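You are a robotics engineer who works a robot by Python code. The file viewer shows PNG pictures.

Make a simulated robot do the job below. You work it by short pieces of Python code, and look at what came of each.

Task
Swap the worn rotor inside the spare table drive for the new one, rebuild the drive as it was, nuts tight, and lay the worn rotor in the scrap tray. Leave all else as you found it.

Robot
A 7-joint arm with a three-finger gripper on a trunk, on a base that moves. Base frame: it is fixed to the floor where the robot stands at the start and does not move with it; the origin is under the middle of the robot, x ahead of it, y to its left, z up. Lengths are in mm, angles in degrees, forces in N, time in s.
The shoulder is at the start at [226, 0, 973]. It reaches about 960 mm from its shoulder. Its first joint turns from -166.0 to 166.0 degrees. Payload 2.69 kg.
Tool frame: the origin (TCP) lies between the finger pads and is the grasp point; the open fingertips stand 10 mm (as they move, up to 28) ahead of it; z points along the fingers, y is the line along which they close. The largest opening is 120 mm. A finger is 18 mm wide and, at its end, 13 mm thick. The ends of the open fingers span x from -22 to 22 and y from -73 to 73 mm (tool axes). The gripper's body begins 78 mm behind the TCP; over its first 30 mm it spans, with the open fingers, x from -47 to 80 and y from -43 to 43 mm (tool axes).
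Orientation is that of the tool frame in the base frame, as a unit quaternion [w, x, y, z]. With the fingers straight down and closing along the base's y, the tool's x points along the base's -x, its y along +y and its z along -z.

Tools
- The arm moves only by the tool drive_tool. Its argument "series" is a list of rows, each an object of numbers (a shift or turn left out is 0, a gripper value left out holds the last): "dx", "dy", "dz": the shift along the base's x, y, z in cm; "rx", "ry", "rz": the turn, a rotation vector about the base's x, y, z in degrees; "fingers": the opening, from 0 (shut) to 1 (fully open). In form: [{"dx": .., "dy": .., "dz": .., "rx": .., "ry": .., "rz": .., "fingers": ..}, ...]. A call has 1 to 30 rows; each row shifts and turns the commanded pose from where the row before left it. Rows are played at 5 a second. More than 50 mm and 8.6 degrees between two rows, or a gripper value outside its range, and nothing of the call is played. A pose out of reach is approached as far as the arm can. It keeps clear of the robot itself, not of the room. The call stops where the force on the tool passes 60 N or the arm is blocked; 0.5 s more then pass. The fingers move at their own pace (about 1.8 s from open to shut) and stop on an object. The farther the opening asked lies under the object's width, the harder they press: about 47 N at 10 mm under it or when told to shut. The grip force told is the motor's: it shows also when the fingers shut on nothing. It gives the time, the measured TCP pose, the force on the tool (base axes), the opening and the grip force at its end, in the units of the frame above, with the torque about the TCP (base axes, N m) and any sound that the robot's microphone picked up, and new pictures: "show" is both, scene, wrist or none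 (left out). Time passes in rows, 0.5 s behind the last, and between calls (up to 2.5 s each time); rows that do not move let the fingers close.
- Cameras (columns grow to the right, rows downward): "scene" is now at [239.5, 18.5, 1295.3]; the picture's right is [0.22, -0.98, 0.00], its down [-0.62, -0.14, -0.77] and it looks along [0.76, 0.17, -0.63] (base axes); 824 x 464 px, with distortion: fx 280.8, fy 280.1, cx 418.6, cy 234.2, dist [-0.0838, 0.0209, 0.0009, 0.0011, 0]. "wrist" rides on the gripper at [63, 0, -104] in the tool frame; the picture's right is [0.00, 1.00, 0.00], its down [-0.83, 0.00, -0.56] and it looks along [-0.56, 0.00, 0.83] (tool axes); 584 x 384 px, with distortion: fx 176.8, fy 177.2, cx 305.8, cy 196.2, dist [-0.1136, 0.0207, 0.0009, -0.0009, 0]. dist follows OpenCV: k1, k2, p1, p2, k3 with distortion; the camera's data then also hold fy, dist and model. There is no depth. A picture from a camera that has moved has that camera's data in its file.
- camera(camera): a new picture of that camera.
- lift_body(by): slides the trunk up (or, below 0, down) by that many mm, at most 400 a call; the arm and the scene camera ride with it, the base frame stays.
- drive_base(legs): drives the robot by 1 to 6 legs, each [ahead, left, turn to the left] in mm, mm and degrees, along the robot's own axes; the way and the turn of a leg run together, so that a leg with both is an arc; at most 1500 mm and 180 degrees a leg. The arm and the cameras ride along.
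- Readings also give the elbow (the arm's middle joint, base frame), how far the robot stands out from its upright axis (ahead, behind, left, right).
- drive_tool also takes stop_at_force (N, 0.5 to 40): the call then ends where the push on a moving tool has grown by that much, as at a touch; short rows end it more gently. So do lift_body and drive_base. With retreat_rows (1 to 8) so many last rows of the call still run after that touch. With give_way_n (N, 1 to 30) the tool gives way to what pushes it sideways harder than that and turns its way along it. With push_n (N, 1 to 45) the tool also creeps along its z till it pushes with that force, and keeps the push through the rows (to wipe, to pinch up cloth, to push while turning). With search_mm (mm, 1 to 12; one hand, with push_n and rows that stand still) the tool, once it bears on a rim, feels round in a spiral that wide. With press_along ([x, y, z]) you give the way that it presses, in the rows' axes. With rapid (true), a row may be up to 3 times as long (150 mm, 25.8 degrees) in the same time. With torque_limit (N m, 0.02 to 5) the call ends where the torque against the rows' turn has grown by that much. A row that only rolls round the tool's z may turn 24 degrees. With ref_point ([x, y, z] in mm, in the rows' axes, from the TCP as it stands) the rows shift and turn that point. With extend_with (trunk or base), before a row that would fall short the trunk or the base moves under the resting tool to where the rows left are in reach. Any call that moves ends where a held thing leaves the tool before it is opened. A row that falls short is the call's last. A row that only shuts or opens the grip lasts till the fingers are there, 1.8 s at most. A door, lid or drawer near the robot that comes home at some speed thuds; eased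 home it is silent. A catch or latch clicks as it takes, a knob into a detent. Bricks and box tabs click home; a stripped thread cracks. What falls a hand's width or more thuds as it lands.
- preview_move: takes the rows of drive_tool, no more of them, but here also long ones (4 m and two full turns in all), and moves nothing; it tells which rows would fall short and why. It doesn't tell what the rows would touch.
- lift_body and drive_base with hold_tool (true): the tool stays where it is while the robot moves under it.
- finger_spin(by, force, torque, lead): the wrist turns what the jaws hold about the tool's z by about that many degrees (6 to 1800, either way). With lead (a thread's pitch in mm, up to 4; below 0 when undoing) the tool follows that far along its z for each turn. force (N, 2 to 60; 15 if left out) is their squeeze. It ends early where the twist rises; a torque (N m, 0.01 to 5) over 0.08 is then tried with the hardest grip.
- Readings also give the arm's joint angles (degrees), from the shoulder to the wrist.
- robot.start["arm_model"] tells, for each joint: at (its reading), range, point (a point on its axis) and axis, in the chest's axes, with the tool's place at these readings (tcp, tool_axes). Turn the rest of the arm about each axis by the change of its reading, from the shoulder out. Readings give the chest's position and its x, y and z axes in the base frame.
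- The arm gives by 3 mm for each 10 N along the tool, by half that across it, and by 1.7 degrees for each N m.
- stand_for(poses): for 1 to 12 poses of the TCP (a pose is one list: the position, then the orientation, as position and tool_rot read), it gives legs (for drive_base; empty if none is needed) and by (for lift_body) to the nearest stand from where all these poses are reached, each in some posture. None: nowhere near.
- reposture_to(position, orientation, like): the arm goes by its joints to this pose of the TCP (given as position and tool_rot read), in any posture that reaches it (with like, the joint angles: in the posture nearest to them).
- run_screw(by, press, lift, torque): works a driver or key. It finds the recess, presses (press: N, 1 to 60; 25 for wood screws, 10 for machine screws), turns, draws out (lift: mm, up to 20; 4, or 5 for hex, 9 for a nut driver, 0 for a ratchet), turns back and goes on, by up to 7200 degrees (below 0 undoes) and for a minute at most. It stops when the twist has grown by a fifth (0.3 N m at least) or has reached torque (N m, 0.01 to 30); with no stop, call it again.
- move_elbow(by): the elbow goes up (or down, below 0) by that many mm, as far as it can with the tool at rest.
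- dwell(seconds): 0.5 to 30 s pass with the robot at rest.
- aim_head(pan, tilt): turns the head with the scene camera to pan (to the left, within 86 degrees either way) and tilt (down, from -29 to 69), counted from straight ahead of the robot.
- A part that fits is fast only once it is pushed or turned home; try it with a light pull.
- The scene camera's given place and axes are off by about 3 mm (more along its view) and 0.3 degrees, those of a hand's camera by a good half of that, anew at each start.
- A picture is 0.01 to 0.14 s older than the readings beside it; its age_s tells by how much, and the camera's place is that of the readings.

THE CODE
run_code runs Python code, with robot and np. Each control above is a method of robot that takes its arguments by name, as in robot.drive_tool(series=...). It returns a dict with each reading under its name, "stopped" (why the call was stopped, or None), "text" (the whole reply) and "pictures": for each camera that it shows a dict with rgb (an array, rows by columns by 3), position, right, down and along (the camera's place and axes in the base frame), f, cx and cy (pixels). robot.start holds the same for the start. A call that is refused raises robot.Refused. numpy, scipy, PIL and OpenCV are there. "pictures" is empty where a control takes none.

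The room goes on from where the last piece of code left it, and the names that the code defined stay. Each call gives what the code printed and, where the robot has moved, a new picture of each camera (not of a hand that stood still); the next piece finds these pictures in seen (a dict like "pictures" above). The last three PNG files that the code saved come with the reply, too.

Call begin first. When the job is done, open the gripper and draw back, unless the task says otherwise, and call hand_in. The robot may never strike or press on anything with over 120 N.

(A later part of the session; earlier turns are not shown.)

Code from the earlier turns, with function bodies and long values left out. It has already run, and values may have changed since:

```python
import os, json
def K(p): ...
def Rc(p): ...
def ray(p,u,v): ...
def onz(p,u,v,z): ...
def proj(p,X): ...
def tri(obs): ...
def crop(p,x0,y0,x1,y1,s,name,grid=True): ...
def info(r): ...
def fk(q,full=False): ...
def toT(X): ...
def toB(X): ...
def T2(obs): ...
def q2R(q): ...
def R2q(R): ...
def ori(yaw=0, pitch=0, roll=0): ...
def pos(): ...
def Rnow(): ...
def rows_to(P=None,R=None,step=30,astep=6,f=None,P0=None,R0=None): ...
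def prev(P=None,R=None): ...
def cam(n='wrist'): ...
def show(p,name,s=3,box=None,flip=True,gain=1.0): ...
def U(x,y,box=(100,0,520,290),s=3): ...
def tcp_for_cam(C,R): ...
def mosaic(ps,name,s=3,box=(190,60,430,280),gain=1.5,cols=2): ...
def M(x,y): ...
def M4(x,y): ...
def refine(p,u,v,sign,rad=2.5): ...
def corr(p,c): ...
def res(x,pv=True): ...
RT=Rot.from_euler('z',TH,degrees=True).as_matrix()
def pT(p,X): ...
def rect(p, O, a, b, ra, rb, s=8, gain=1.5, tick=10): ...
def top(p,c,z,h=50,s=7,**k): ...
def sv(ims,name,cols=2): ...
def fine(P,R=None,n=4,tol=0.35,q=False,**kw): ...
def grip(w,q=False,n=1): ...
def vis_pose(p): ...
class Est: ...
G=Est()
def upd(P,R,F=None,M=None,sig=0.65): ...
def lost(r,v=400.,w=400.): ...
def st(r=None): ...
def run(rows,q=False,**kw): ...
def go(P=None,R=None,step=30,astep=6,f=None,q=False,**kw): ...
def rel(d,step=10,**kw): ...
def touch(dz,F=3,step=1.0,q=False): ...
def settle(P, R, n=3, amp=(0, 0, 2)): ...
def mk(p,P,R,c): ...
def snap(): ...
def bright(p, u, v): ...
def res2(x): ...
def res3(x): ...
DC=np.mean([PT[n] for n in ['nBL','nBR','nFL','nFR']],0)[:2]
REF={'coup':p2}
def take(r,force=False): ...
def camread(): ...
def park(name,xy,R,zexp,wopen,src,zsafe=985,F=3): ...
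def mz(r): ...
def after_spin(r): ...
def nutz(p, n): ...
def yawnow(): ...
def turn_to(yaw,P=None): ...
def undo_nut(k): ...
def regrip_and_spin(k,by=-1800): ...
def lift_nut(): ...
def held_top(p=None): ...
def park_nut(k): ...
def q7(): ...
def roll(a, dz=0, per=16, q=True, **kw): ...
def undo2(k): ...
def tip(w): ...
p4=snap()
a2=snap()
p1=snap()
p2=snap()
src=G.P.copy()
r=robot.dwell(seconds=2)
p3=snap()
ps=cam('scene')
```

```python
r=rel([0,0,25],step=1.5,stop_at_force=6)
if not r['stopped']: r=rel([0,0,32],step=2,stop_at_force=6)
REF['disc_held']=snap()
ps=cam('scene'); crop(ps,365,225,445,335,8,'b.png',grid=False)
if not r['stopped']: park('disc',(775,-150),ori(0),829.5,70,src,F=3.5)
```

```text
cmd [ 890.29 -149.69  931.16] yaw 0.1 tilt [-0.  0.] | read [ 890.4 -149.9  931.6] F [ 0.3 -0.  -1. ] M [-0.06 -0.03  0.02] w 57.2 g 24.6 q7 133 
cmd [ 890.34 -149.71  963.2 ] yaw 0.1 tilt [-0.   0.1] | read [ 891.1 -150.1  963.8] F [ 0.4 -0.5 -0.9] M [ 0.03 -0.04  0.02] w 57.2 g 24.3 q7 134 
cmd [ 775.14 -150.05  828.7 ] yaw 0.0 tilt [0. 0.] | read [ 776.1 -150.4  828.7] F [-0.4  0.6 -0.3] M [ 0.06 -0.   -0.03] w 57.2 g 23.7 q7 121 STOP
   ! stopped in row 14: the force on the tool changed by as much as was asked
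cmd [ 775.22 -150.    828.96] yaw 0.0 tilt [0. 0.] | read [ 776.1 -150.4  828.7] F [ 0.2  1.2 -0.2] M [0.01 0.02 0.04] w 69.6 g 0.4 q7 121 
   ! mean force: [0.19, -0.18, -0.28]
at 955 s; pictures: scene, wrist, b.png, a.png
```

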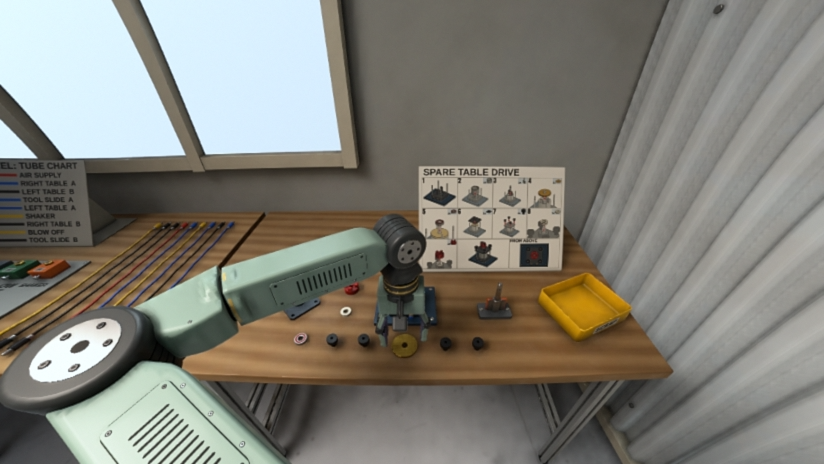

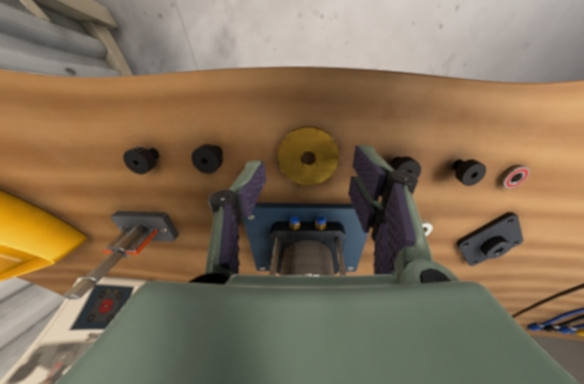

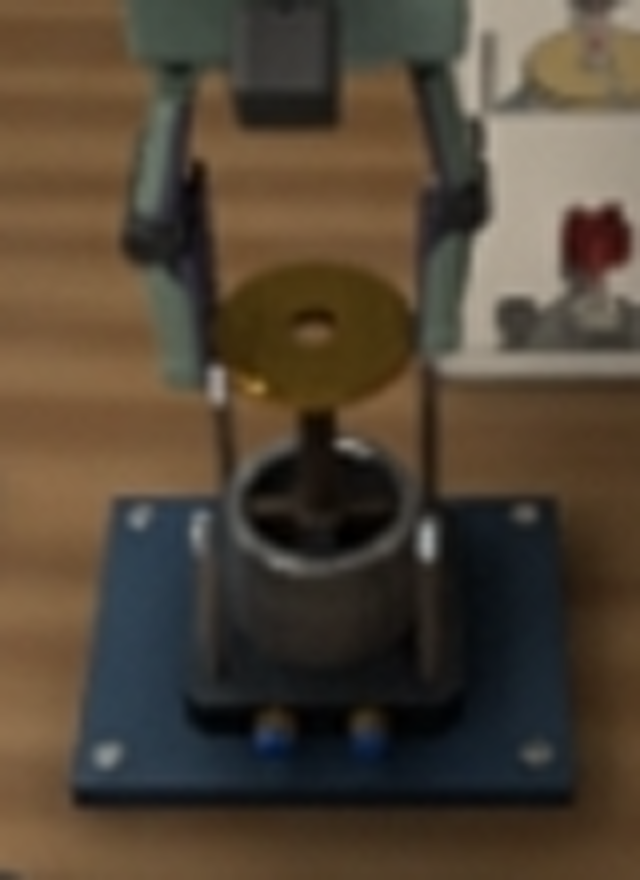

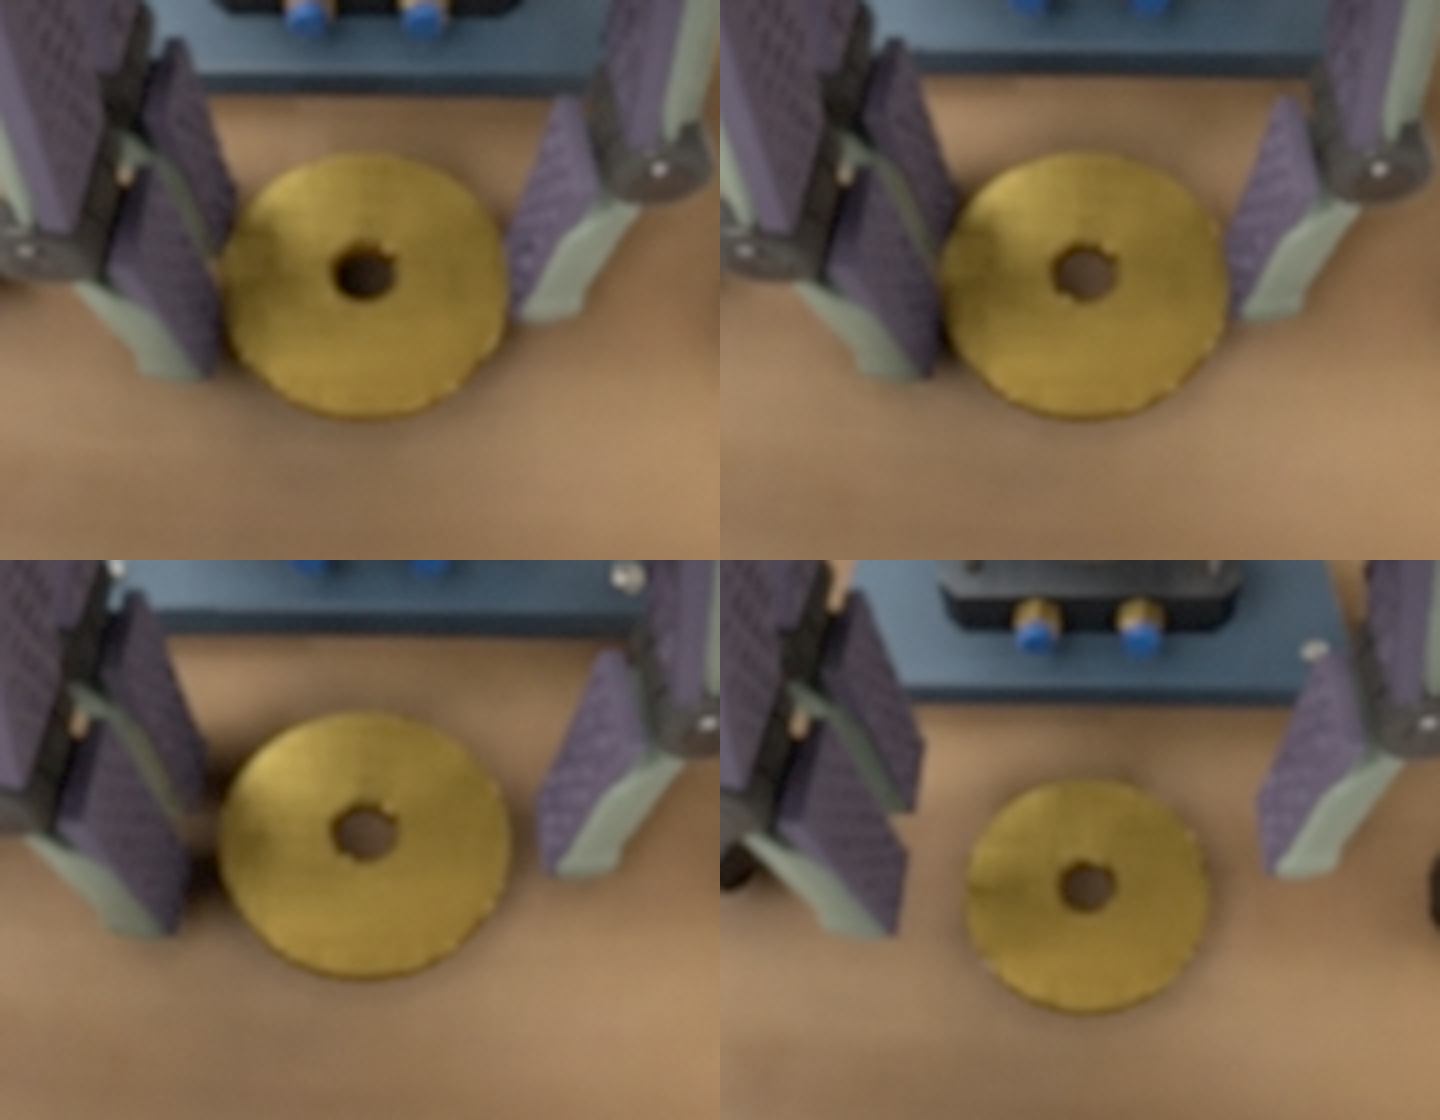

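```python
go([G.P[0],G.P[1],975],G.R,q=True)
go([DC[0],DC[1],975],ori(0),f=1,q=True)
RV=[]
go([DC[0]+45,DC[1],945],ori(0),q=True); go([DC[0]+45,DC[1],915],ori(0),step=5,stop_at_force=5); RV.append(snap())
go([DC[0]+45,DC[1],945],ori(0),q=True)
go([DC[0],DC[1],945],ori(0),q=True); go([DC[0],DC[1],925],ori(0),q=True); RV.append(snap())
turn_to(90,[DC[0],DC[1],935]); go([DC[0],DC[1],925],ori(90),q=True); RV.append(snap())
turn_to(180,[DC[0],DC[1],935]); go([DC[0],DC[1],925],ori(180),q=True); RV.append(snap())
turn_to(0,[DC[0],DC[1],975])
sv([top(p,DC,871,40,8.7,gain=1.8) for p in RV],'b.png')
NR=np.array([862.,-366])
go([NR[0],NR[1],975],ori(0),q=True)
NV=[]
go([NR[0],NR[1],930],ori(0),step=10); NV.append(snap())
go([NR[0]+45,NR[1],930],ori(0),step=10); NV.append(snap())
go([NR[0]-50,NR[1],930],ori(0,25),step=10); NV.append(snap())
mosaic(NV,'c.png',s=4,box=(230,60,390,230),cols=3)
```

```text
cmd [ 935.22 -149.69  914.94] yaw 0.0 tilt [ 0. -0.] | read [ 934.8 -150.   914.7] F [0.4 0.  0.4] M [ 0.04 -0.01 -0.01] w 120.0 g 0.1 q7 137 
cmd [ 862.11 -365.98  929.97] yaw 0.0 tilt [-0.1  0. ] | read [ 862.4 -365.9  929.9] F [0.5 0.  0.3] M [ 0.01  0.02 -0.01] w 120.0 g 0.1 q7 110 
cmd [ 906.94 -365.79  930.17] yaw 0.0 tilt [-0.  0.] | read [ 906.7 -365.   930.8] F [ 0.7 -0.6  0.4] M [-0.03  0.04 -0.03] w 120.0 g 0.0 q7 116 
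cmd [ 811.87 -366.01  930.13] yaw 0.0 tilt [24.3 -0. ] | read [ 811.4 -366.   930.6] F [-0.4  0.1 -0.3] M [0.   0.01 0.02] w 120.0 g 0.0 q7 87
at 981 s; pictures: scene, wrist, b.png, c.png
```

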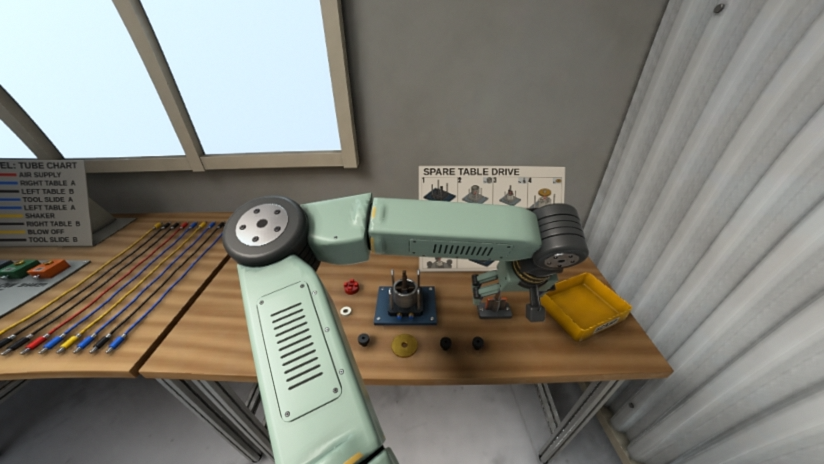

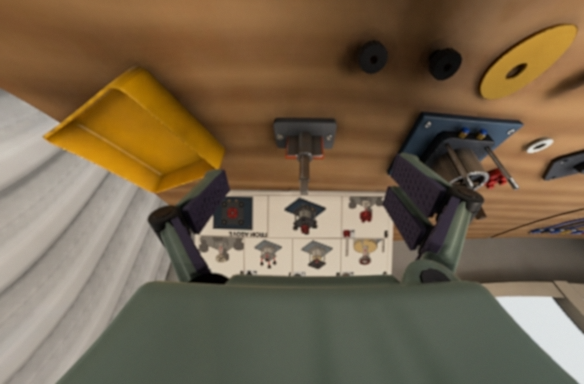

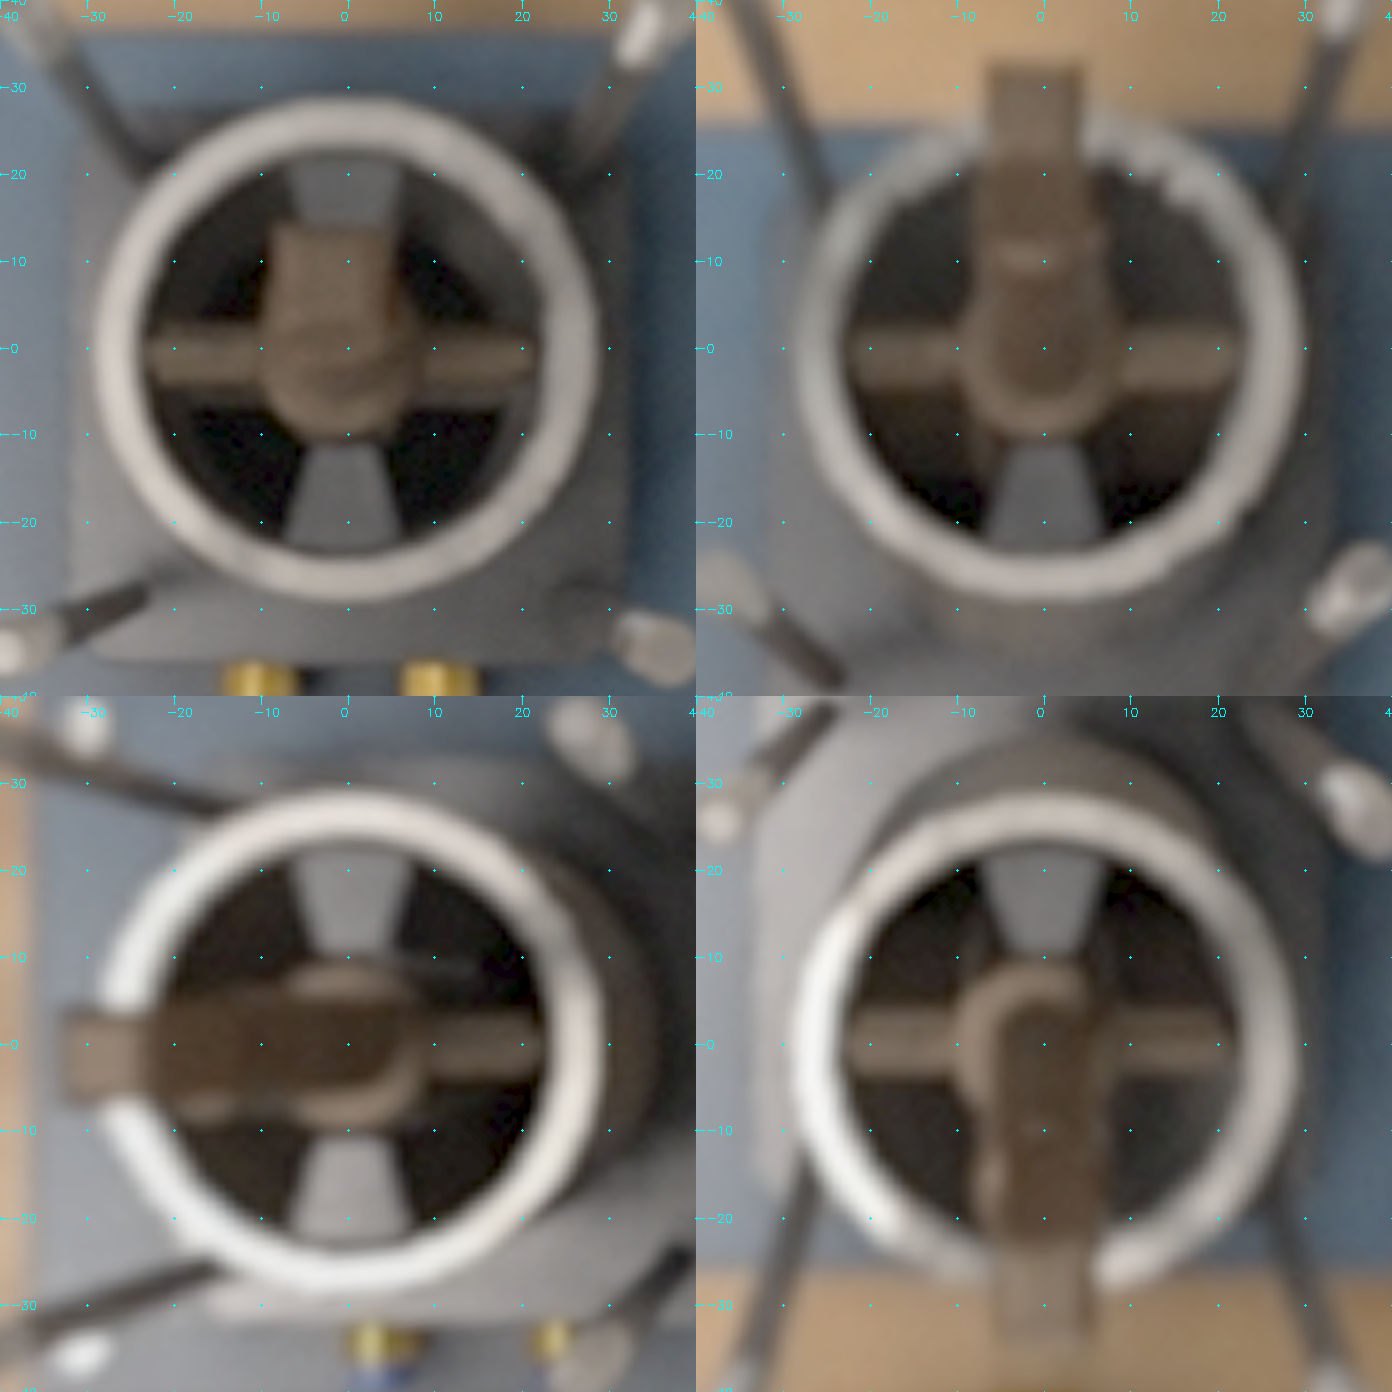

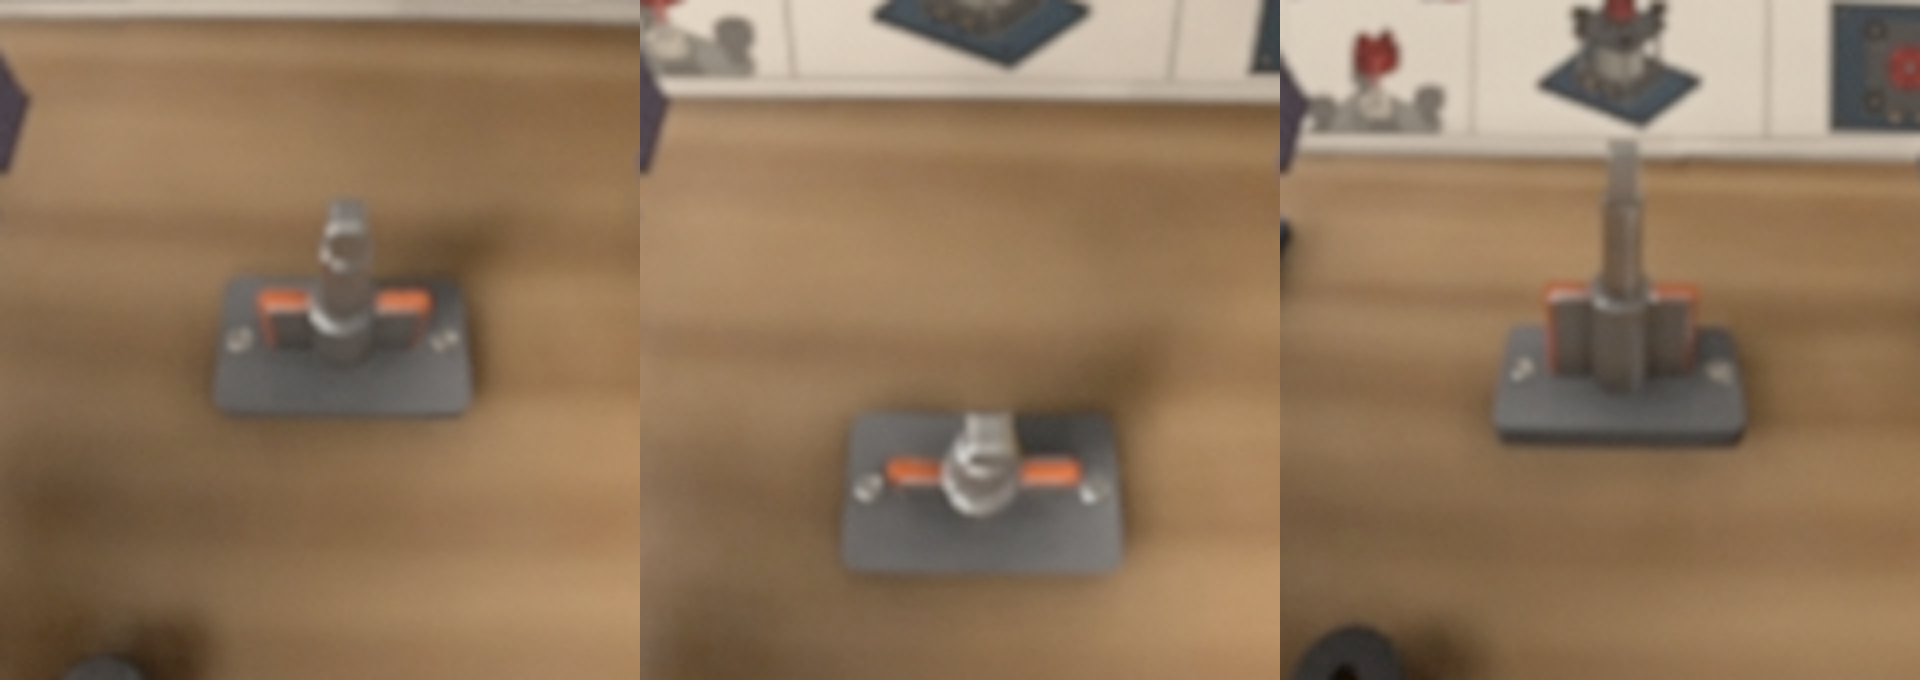

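```python
go([830,-400,975],ori(0,0),q=True)
TV=[]
go([860,-560,960],ori(0),q=True); go([860,-560,950],ori(0),q=True); TV.append(snap())
turn_to(90,[860,-560,950]); go([860,-560,950],ori(90),q=True); TV.append(snap())
turn_to(180,[860,-560,950]); go([860,-560,950],ori(180),q=True); TV.append(snap()); st()
turn_to(0,[860,-500,985])
sv([top(p,(860,-570),z,120,2.9,gain=1.2,tick=20) for z in (845,802) for p in (TV[0],TV[2])],'a.png')
```

```text
cmd [ 859.91 -559.9   949.99] yaw -180.0 tilt [ 0. -0.] | read [ 860.2 -562.2  949.9] F [ 0.   0.  -0.1] M [-0.01 -0.02  0.02] w 120.0 g 0.1 q7 -74
at 997 s; pictures: scene, wrist, a.png
```

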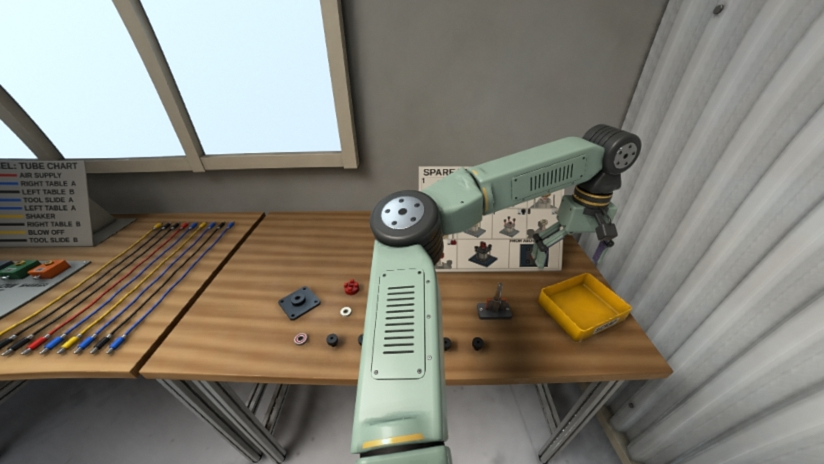

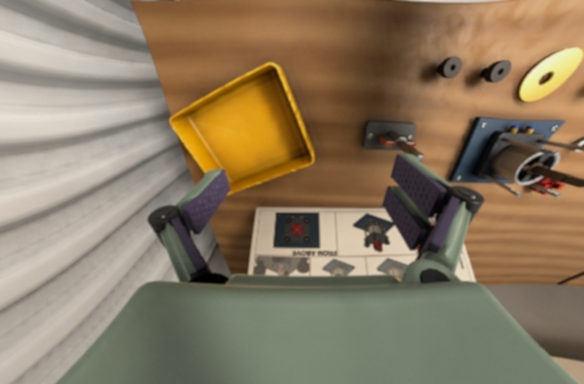

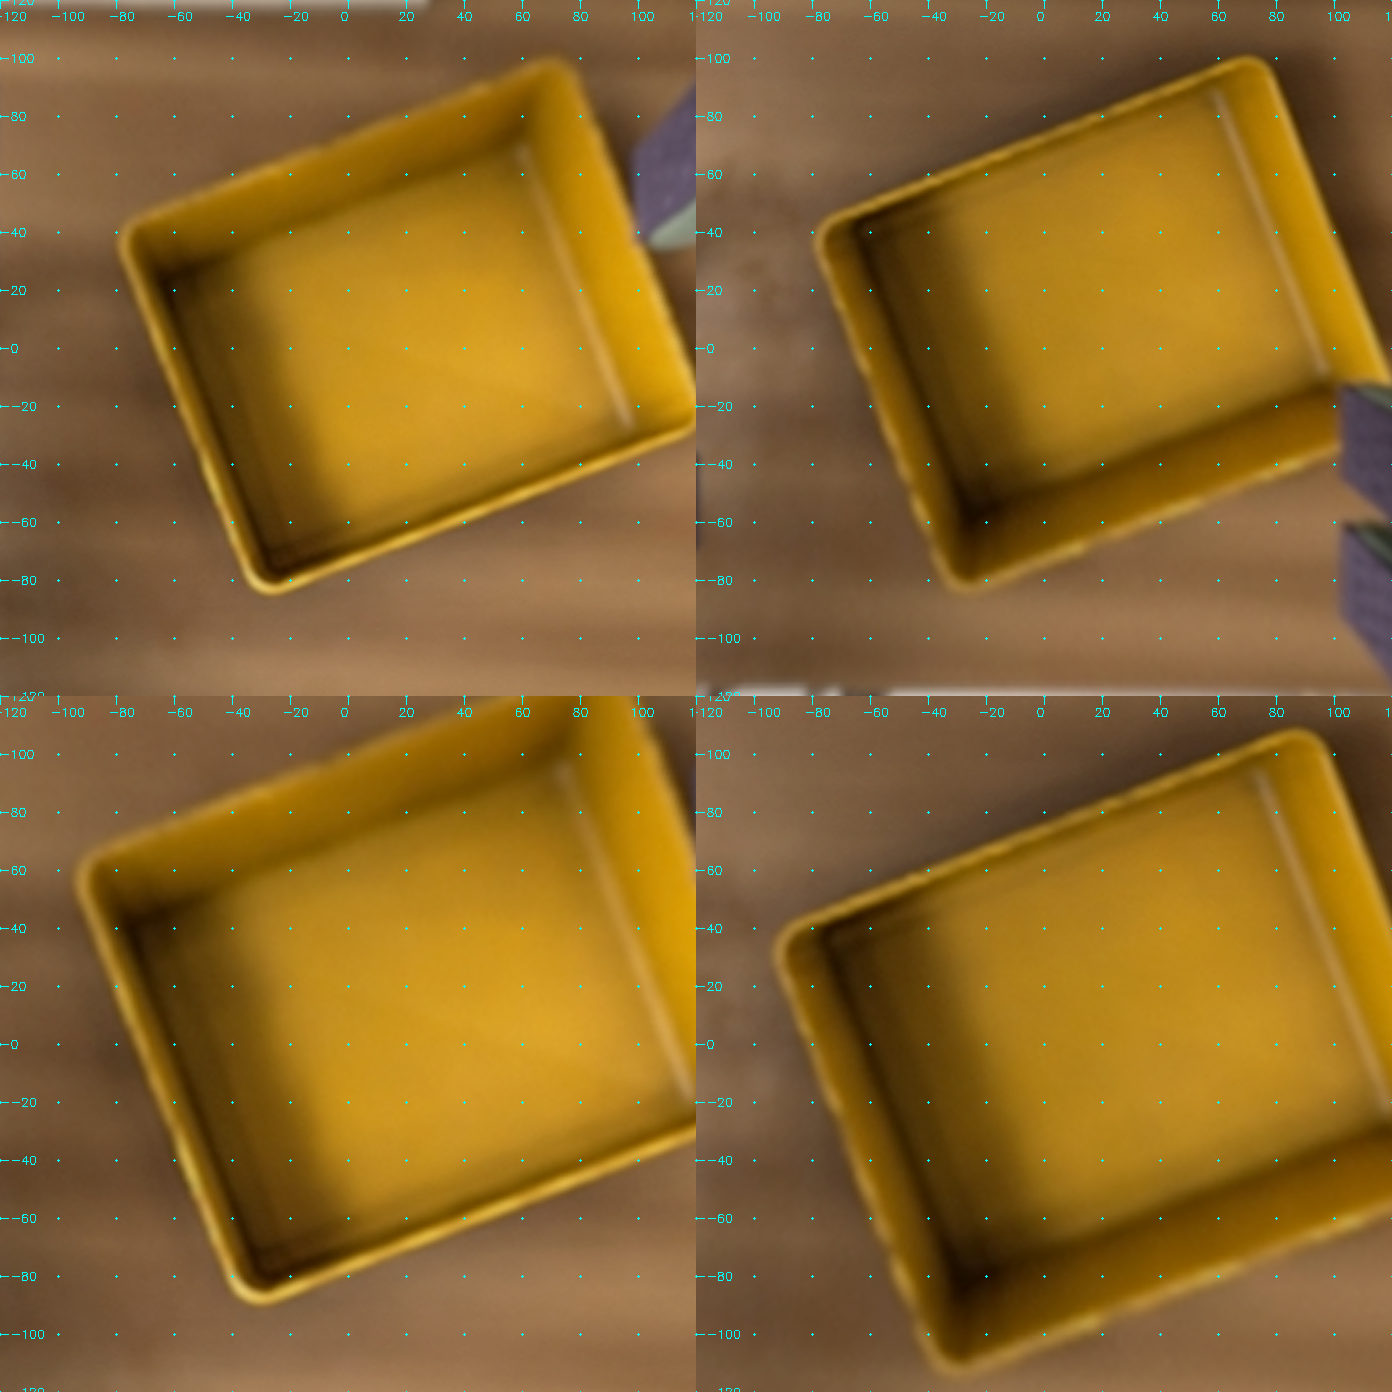

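```python
Rg=ori(0,40); zt=RT.T@Rg[:,2]
GPt=np.array([DC[0],DC[1]-0.2,897.]); Pg=GPt-20*zt; print(Pg)
go([DC[0]-20,DC[1],990],ori(0,0),q=True)
go(Pg+[0,0,70],Rg,f=26/120,q=True)
settle(Pg+[0,0,50],Rg,2); st()
go(Pg,Rg,step=2,stop_at_force=4)
p1=snap(); mosaic([p1],'a.png',s=5,box=(220,90,400,280),cols=1)
```

```text
[ 877.45 -149.81  912.32]
cmd [ 877.45 -149.81  962.32] yaw 0.0 tilt [36.8  0. ] | read [ 879.1 -151.1  962.7] F [-0.3  0.   0.3] M [ 0.01 -0.01  0.  ] w 26.6 g 0.0 q7 116 
cmd [ 877.53 -149.83  912.2 ] yaw 0.0 tilt [36.8 -0. ] | read [ 878.1 -150.   911.3] F [-0.1  0.9 -0.3] M [ 0.02 -0.03 -0.01] w 26.6 g 0.1 q7 113
at 1010 s; pictures: scene, wrist, a.png
```

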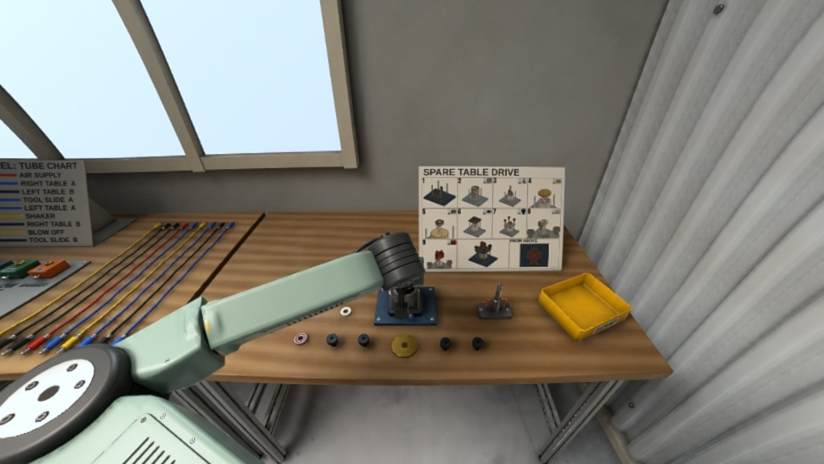

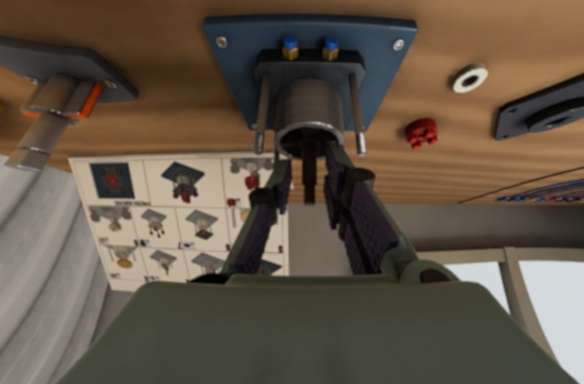

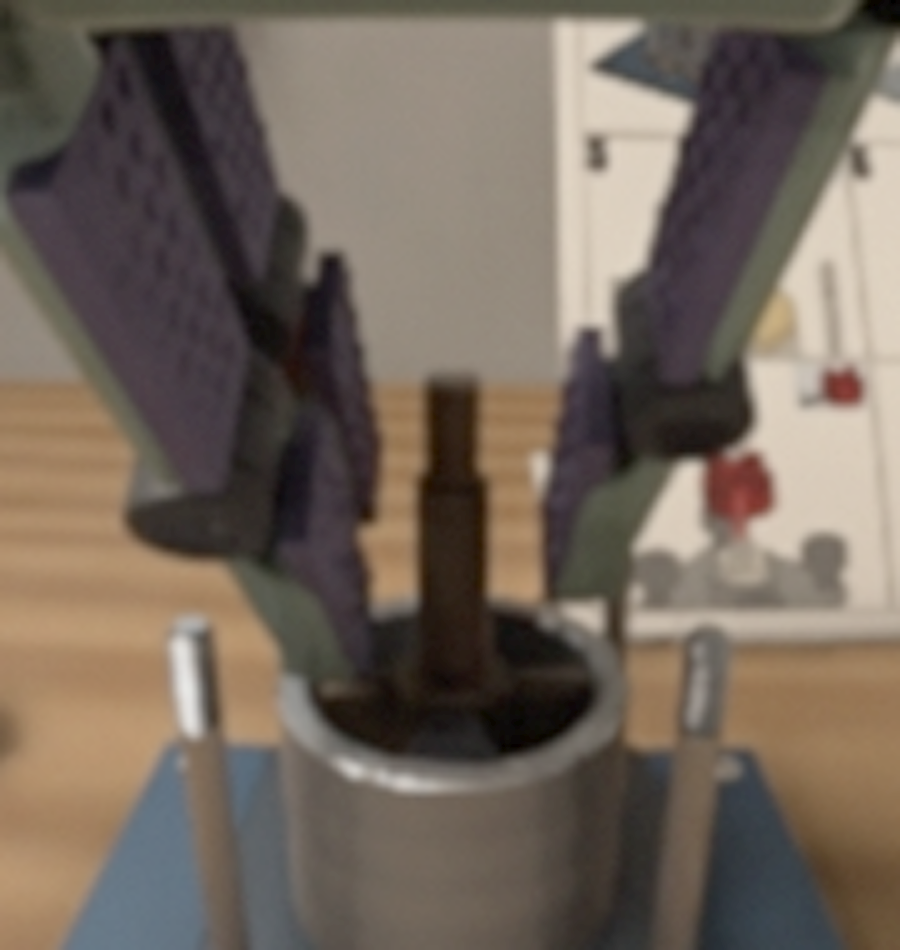

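```python
grip(0,n=3); p2=snap()
r=rel([0,0,3],step=0.7,stop_at_force=8)
if not r['stopped']: r=rel([0,0,17],step=1.5,stop_at_force=6)
p3=snap()
print(robot.dwell(seconds=2)['mean force'])
mosaic([p2,p3],'a.png',s=4,box=(220,60,400,250))
```

```text
cmd [ 877.52 -149.88  912.13] yaw 0.0 tilt [36.8 -0. ] | read [ 878.1 -149.9  911.3] F [ 0.2 -0.2 -0.6] M [-0.04  0.01  0.05] w 12.0 g 47.2 q7 113 
   ! mean force: [0.25, -0.11, 0.03]
cmd [ 877.57 -149.87  915.12] yaw 0.0 tilt [36.8 -0. ] | read [ 878.3 -149.8  914.5] F [ 0.  -0.2 -2.3] M [ 0.02 -0.03  0.  ] w 12.0 g 46.8 q7 114 
cmd [ 877.64 -149.92  932.1 ] yaw 0.0 tilt [36.8 -0. ] | read [ 878.8 -150.4  931.1] F [ 1.5  0.7 -2.4] M [-0.05  0.04 -0.04] w 12.0 g 46.8 q7 114 
[-0.07, -0.1, -1.96]
at 1018 s; pictures: scene, wrist, a.png
```

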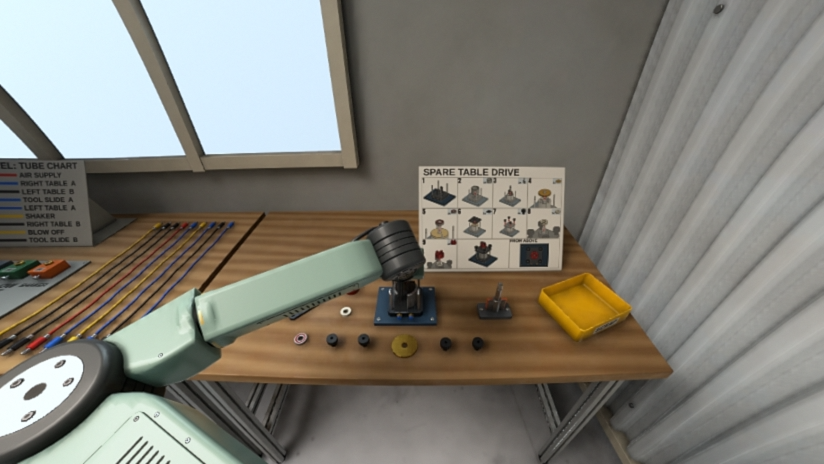

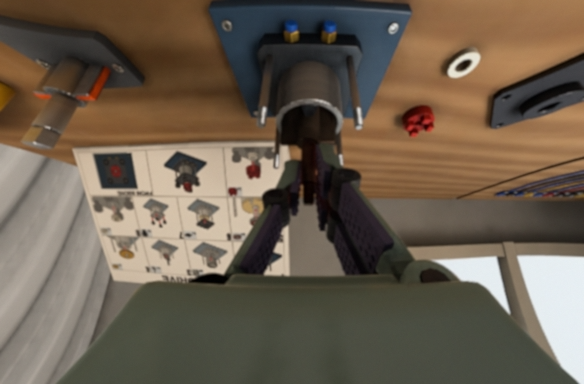

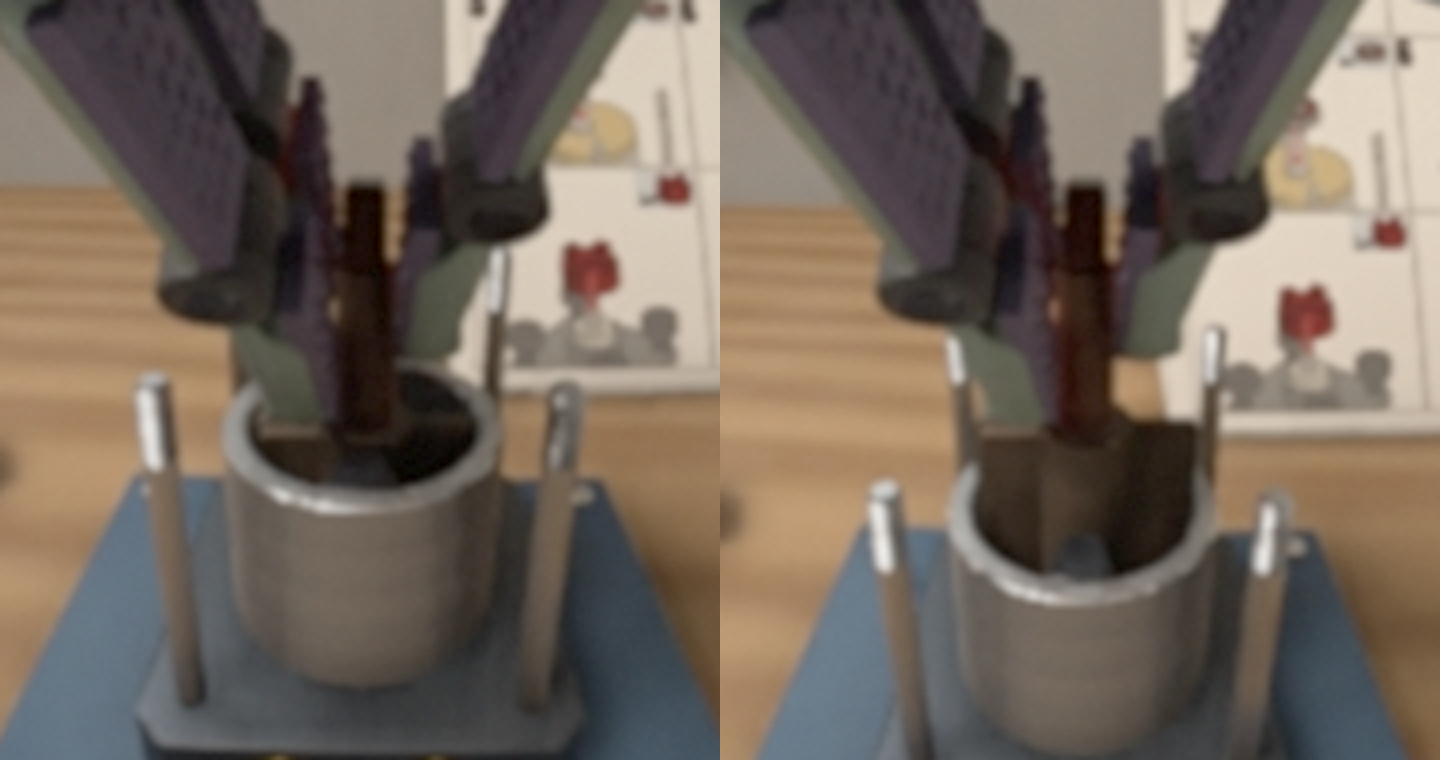

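```python
r=rel([0,0,45],step=2,stop_at_force=6)
if not r['stopped']: r=rel([0,0,40],step=4,stop_at_force=6)
p4=snap(); dz=G.P[2]-912.13
sv([rect(p4,[DC[0],DC[1],dz],[0,-1,0],[0,0,1],(-40,40),(800,930),7,gain=1.8)],'a.png')
```

```text
cmd [ 877.69 -149.87  977.13] yaw 0.0 tilt [36.8 -0. ] | read [ 878.  -150.2  977.5] F [-0.3 -0.1 -1.8] M [ 0.01  0.05 -0.02] w 12.0 g 46.9 q7 117 
cmd [ 877.58 -149.84 1017.3 ] yaw 0.0 tilt [36.8 -0. ] | read [ 876.7 -149.4 1018.4] F [-0.2  0.5 -2.4] M [ 0.01 -0.02 -0.02] w 12.0 g 46.9 q7 119
at 1025 s; pictures: scene, wrist, a.png
```

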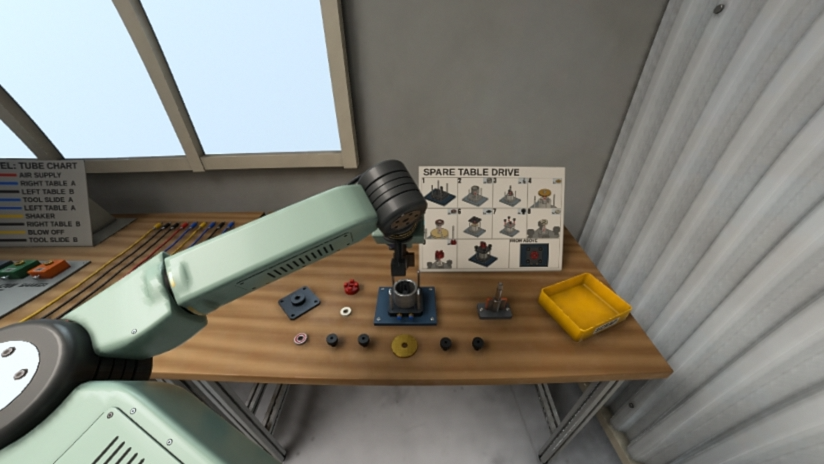

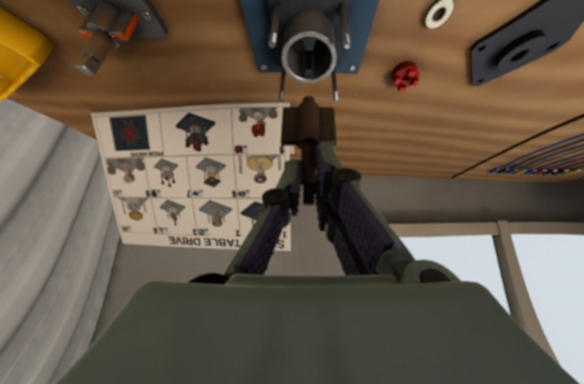

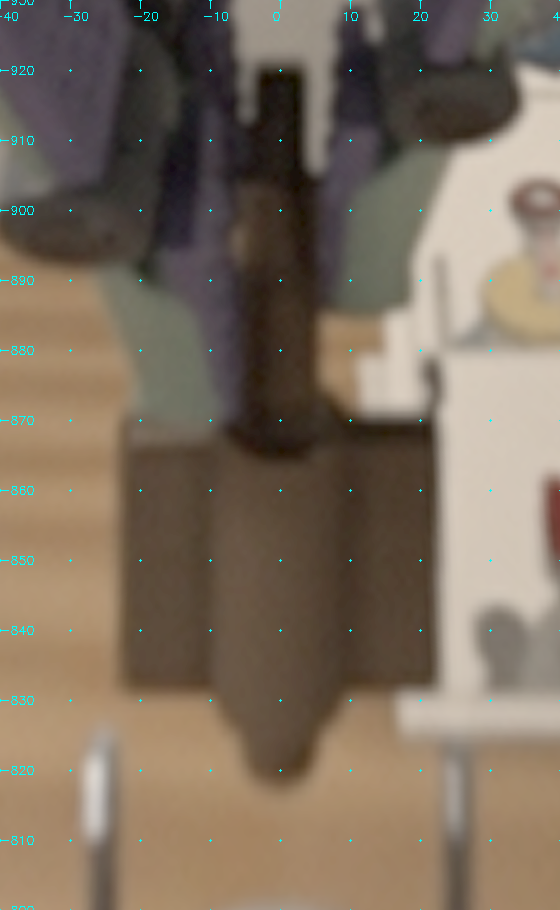

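```python
TC=np.array([868,-592.5]); u=np.array([0.359,-0.933])
Rt_=ori(111,-37); zt=RT.T@Rt_[:,2]
gp=np.array([*(TC-24*u),900.]); Pt=gp-20*zt; print(Pt)
go([860,-200,1030],ori(0,25),step=15,astep=4,q=True)
go([860,-480,1030],ori(0,0),step=20,astep=4,q=True)
go([860,-540,1010],ori(111,0),step=20,astep=6,q=True); st()
prev(Pt+[0,0,30],Rt_)
go(Pt+[0,0,30],Rt_,step=10,astep=3)
p5=snap(); mosaic([p5],'a.png',s=3,box=(120,20,500,290),cols=1)
```

```text
[ 855.07 -558.87  915.97]
cmd [ 860.46 -540.3  1009.92] yaw 111.0 tilt [-0.1  0. ] | read [ 861.2 -540.8 1009.8] F [ 1.  -0.5 -1.6] M [0.04 0.03 0.  ] w 12.0 g 46.3 q7 -3 
every row is in reach
cmd [ 854.97 -558.84  946.23] yaw 110.9 tilt [ 12.3 -32.2] | read [ 854.7 -559.   946.3] F [-0.1 -0.4 -2.2] M [0.05 0.01 0.02] w 12.0 g 46.9 q7 -18
at 1037 s; pictures: scene, wrist, a.png
```

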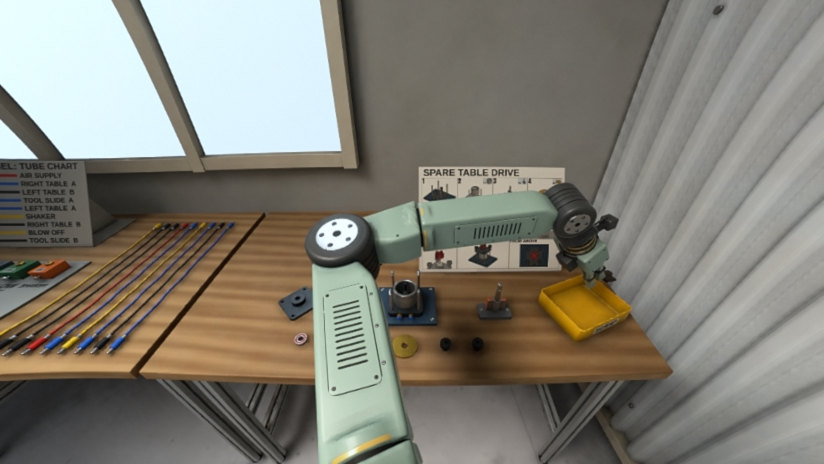

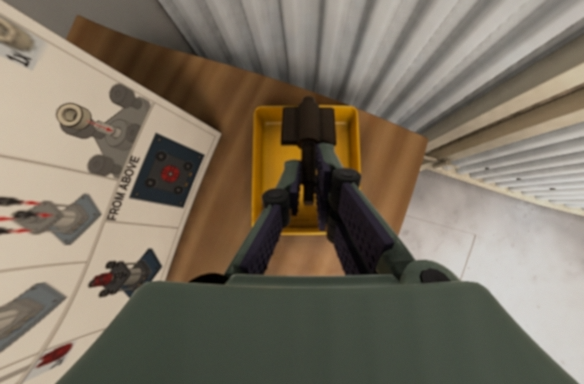

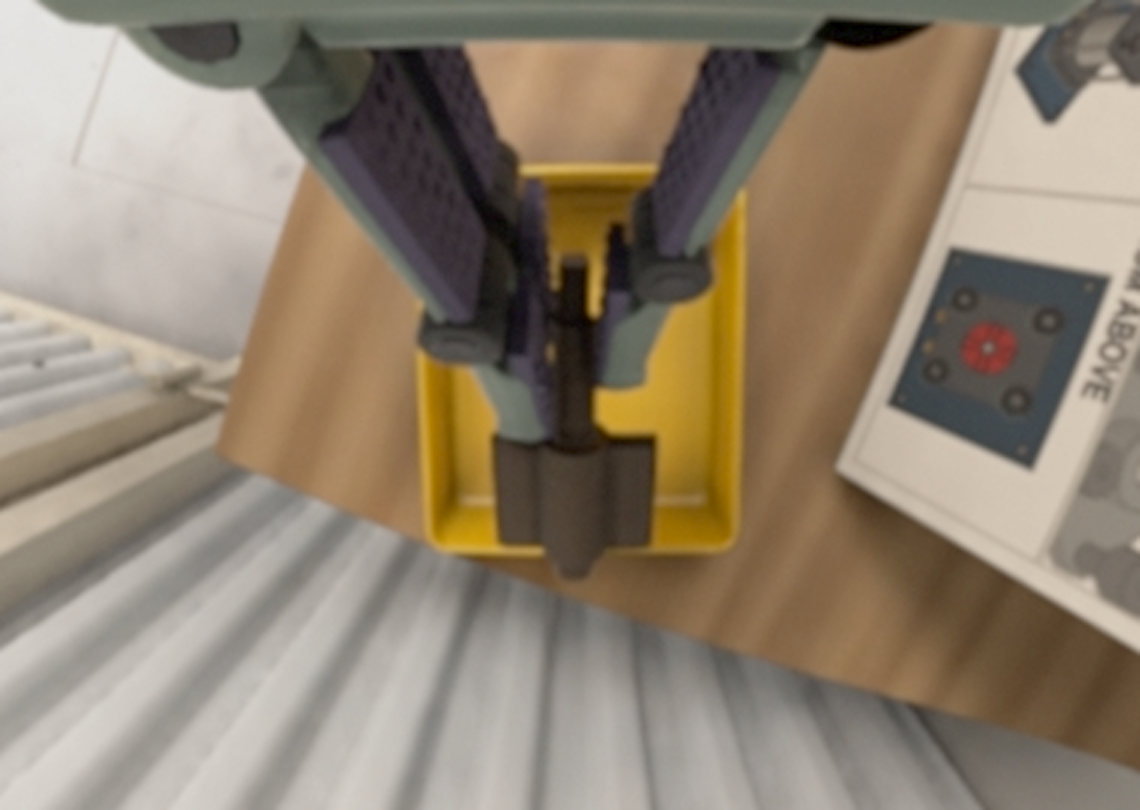

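```python
go([Pt[0],Pt[1],870],Rt_,step=4,stop_at_force=4)
r=rel([0,0,-34],step=1,stop_at_force=3)
p5=snap(); mosaic([p5],'a.png',s=3,box=(120,20,500,290),cols=1)
```

```text
cmd [ 854.97 -558.96  869.98] yaw 111.0 tilt [ 12.3 -32.2] | read [ 854.6 -559.3  869.9] F [-0.8  0.7 -1.6] M [ 0.08 -0.01 -0.02] w 12.0 g 46.8 q7 -20 
cmd [ 854.77 -558.96  842.9 ] yaw 110.9 tilt [ 12.3 -32.2] | read [ 854.1 -558.9  842.9] F [-0.1  0.8 -1.2] M [ 0.07  0.07 -0.02] w 12.0 g 46.3 q7 -21 STOP
   ! stopped in row 29: the force on the tool changed by as much as was asked
at 1047 s; pictures: scene, wrist, a.png
```

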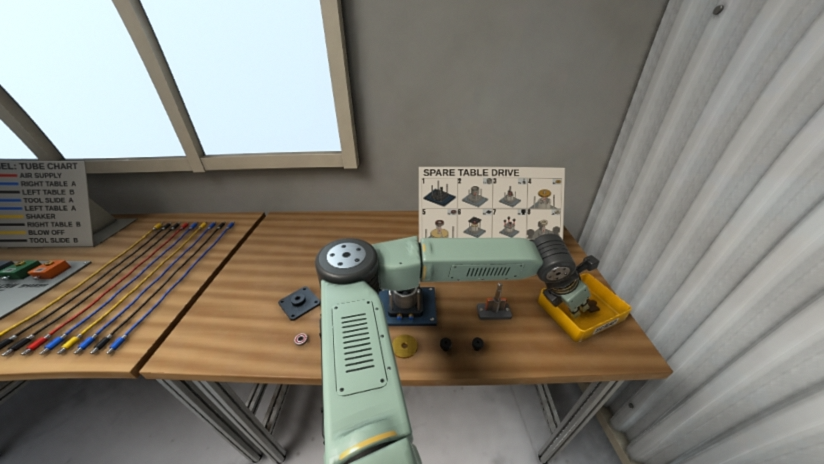

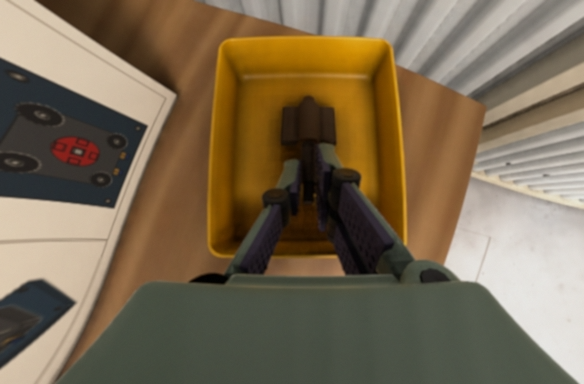

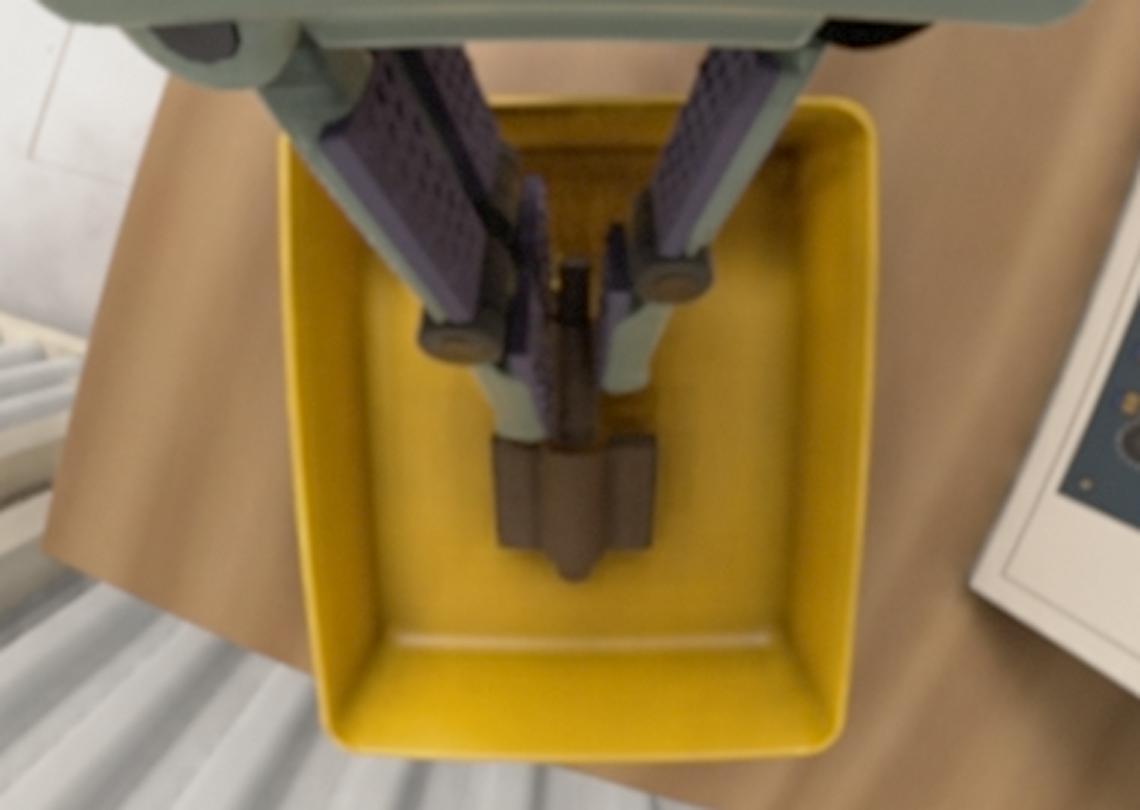

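```python
run([{'fingers':w/120} for w in (6,9,11,13,16,20,24,30)]+[{},{}])
rel([0,0,40],step=4,stop_at_force=5)
p6=snap()
go([850,-540,990],Rt_,step=15,q=True)
go([860,-480,1000],ori(111,0),step=15,q=True)
turn_to(0,[DC[0]+45,DC[1],985]); grip(120,q=True)
go([DC[0]+60,DC[1],930],ori(0),step=10,q=True); go([DC[0]+60,DC[1],900],ori(0),step=5,stop_at_force=5); e1=snap()
mosaic([p6],'a.png',s=2,box=(120,20,500,290),cols=1)
sv([top(e1,DC,z,35,10,gain=2.5) for z in (871,832)],'b.png')
rel([0,0,80],step=15,q=True)
```

```text
cmd [ 854.75 -558.94  843.29] yaw 110.9 tilt [ 12.3 -32.2] | read [ 854.2 -559.5  843.2] F [ 1.2  0.6 -0.3] M [ 0.02 -0.01  0.01] w 30.0 g 0.1 q7 -21 
   ! mean force: [0.02, -0.06, -0.22]
cmd [ 854.74 -559.02  883.52] yaw 111.0 tilt [ 12.3 -32.1] | read [ 854.7 -559.4  883.9] F [-0.2 -0.5  0.7] M [-0.04 -0.02 -0.04] w 30.0 g 0.0 q7 -20 
cmd [ 950.4  -149.53  899.97] yaw 0.0 tilt [0. 0.] | read [ 950.6 -149.3  899.9] F [ 0.1 -0.4  0.3] M [ 0.01 -0.02  0.  ] w 119.5 g 0.0 q7 139
at 1067 s; pictures: scene, wrist, a.png, b.png
```

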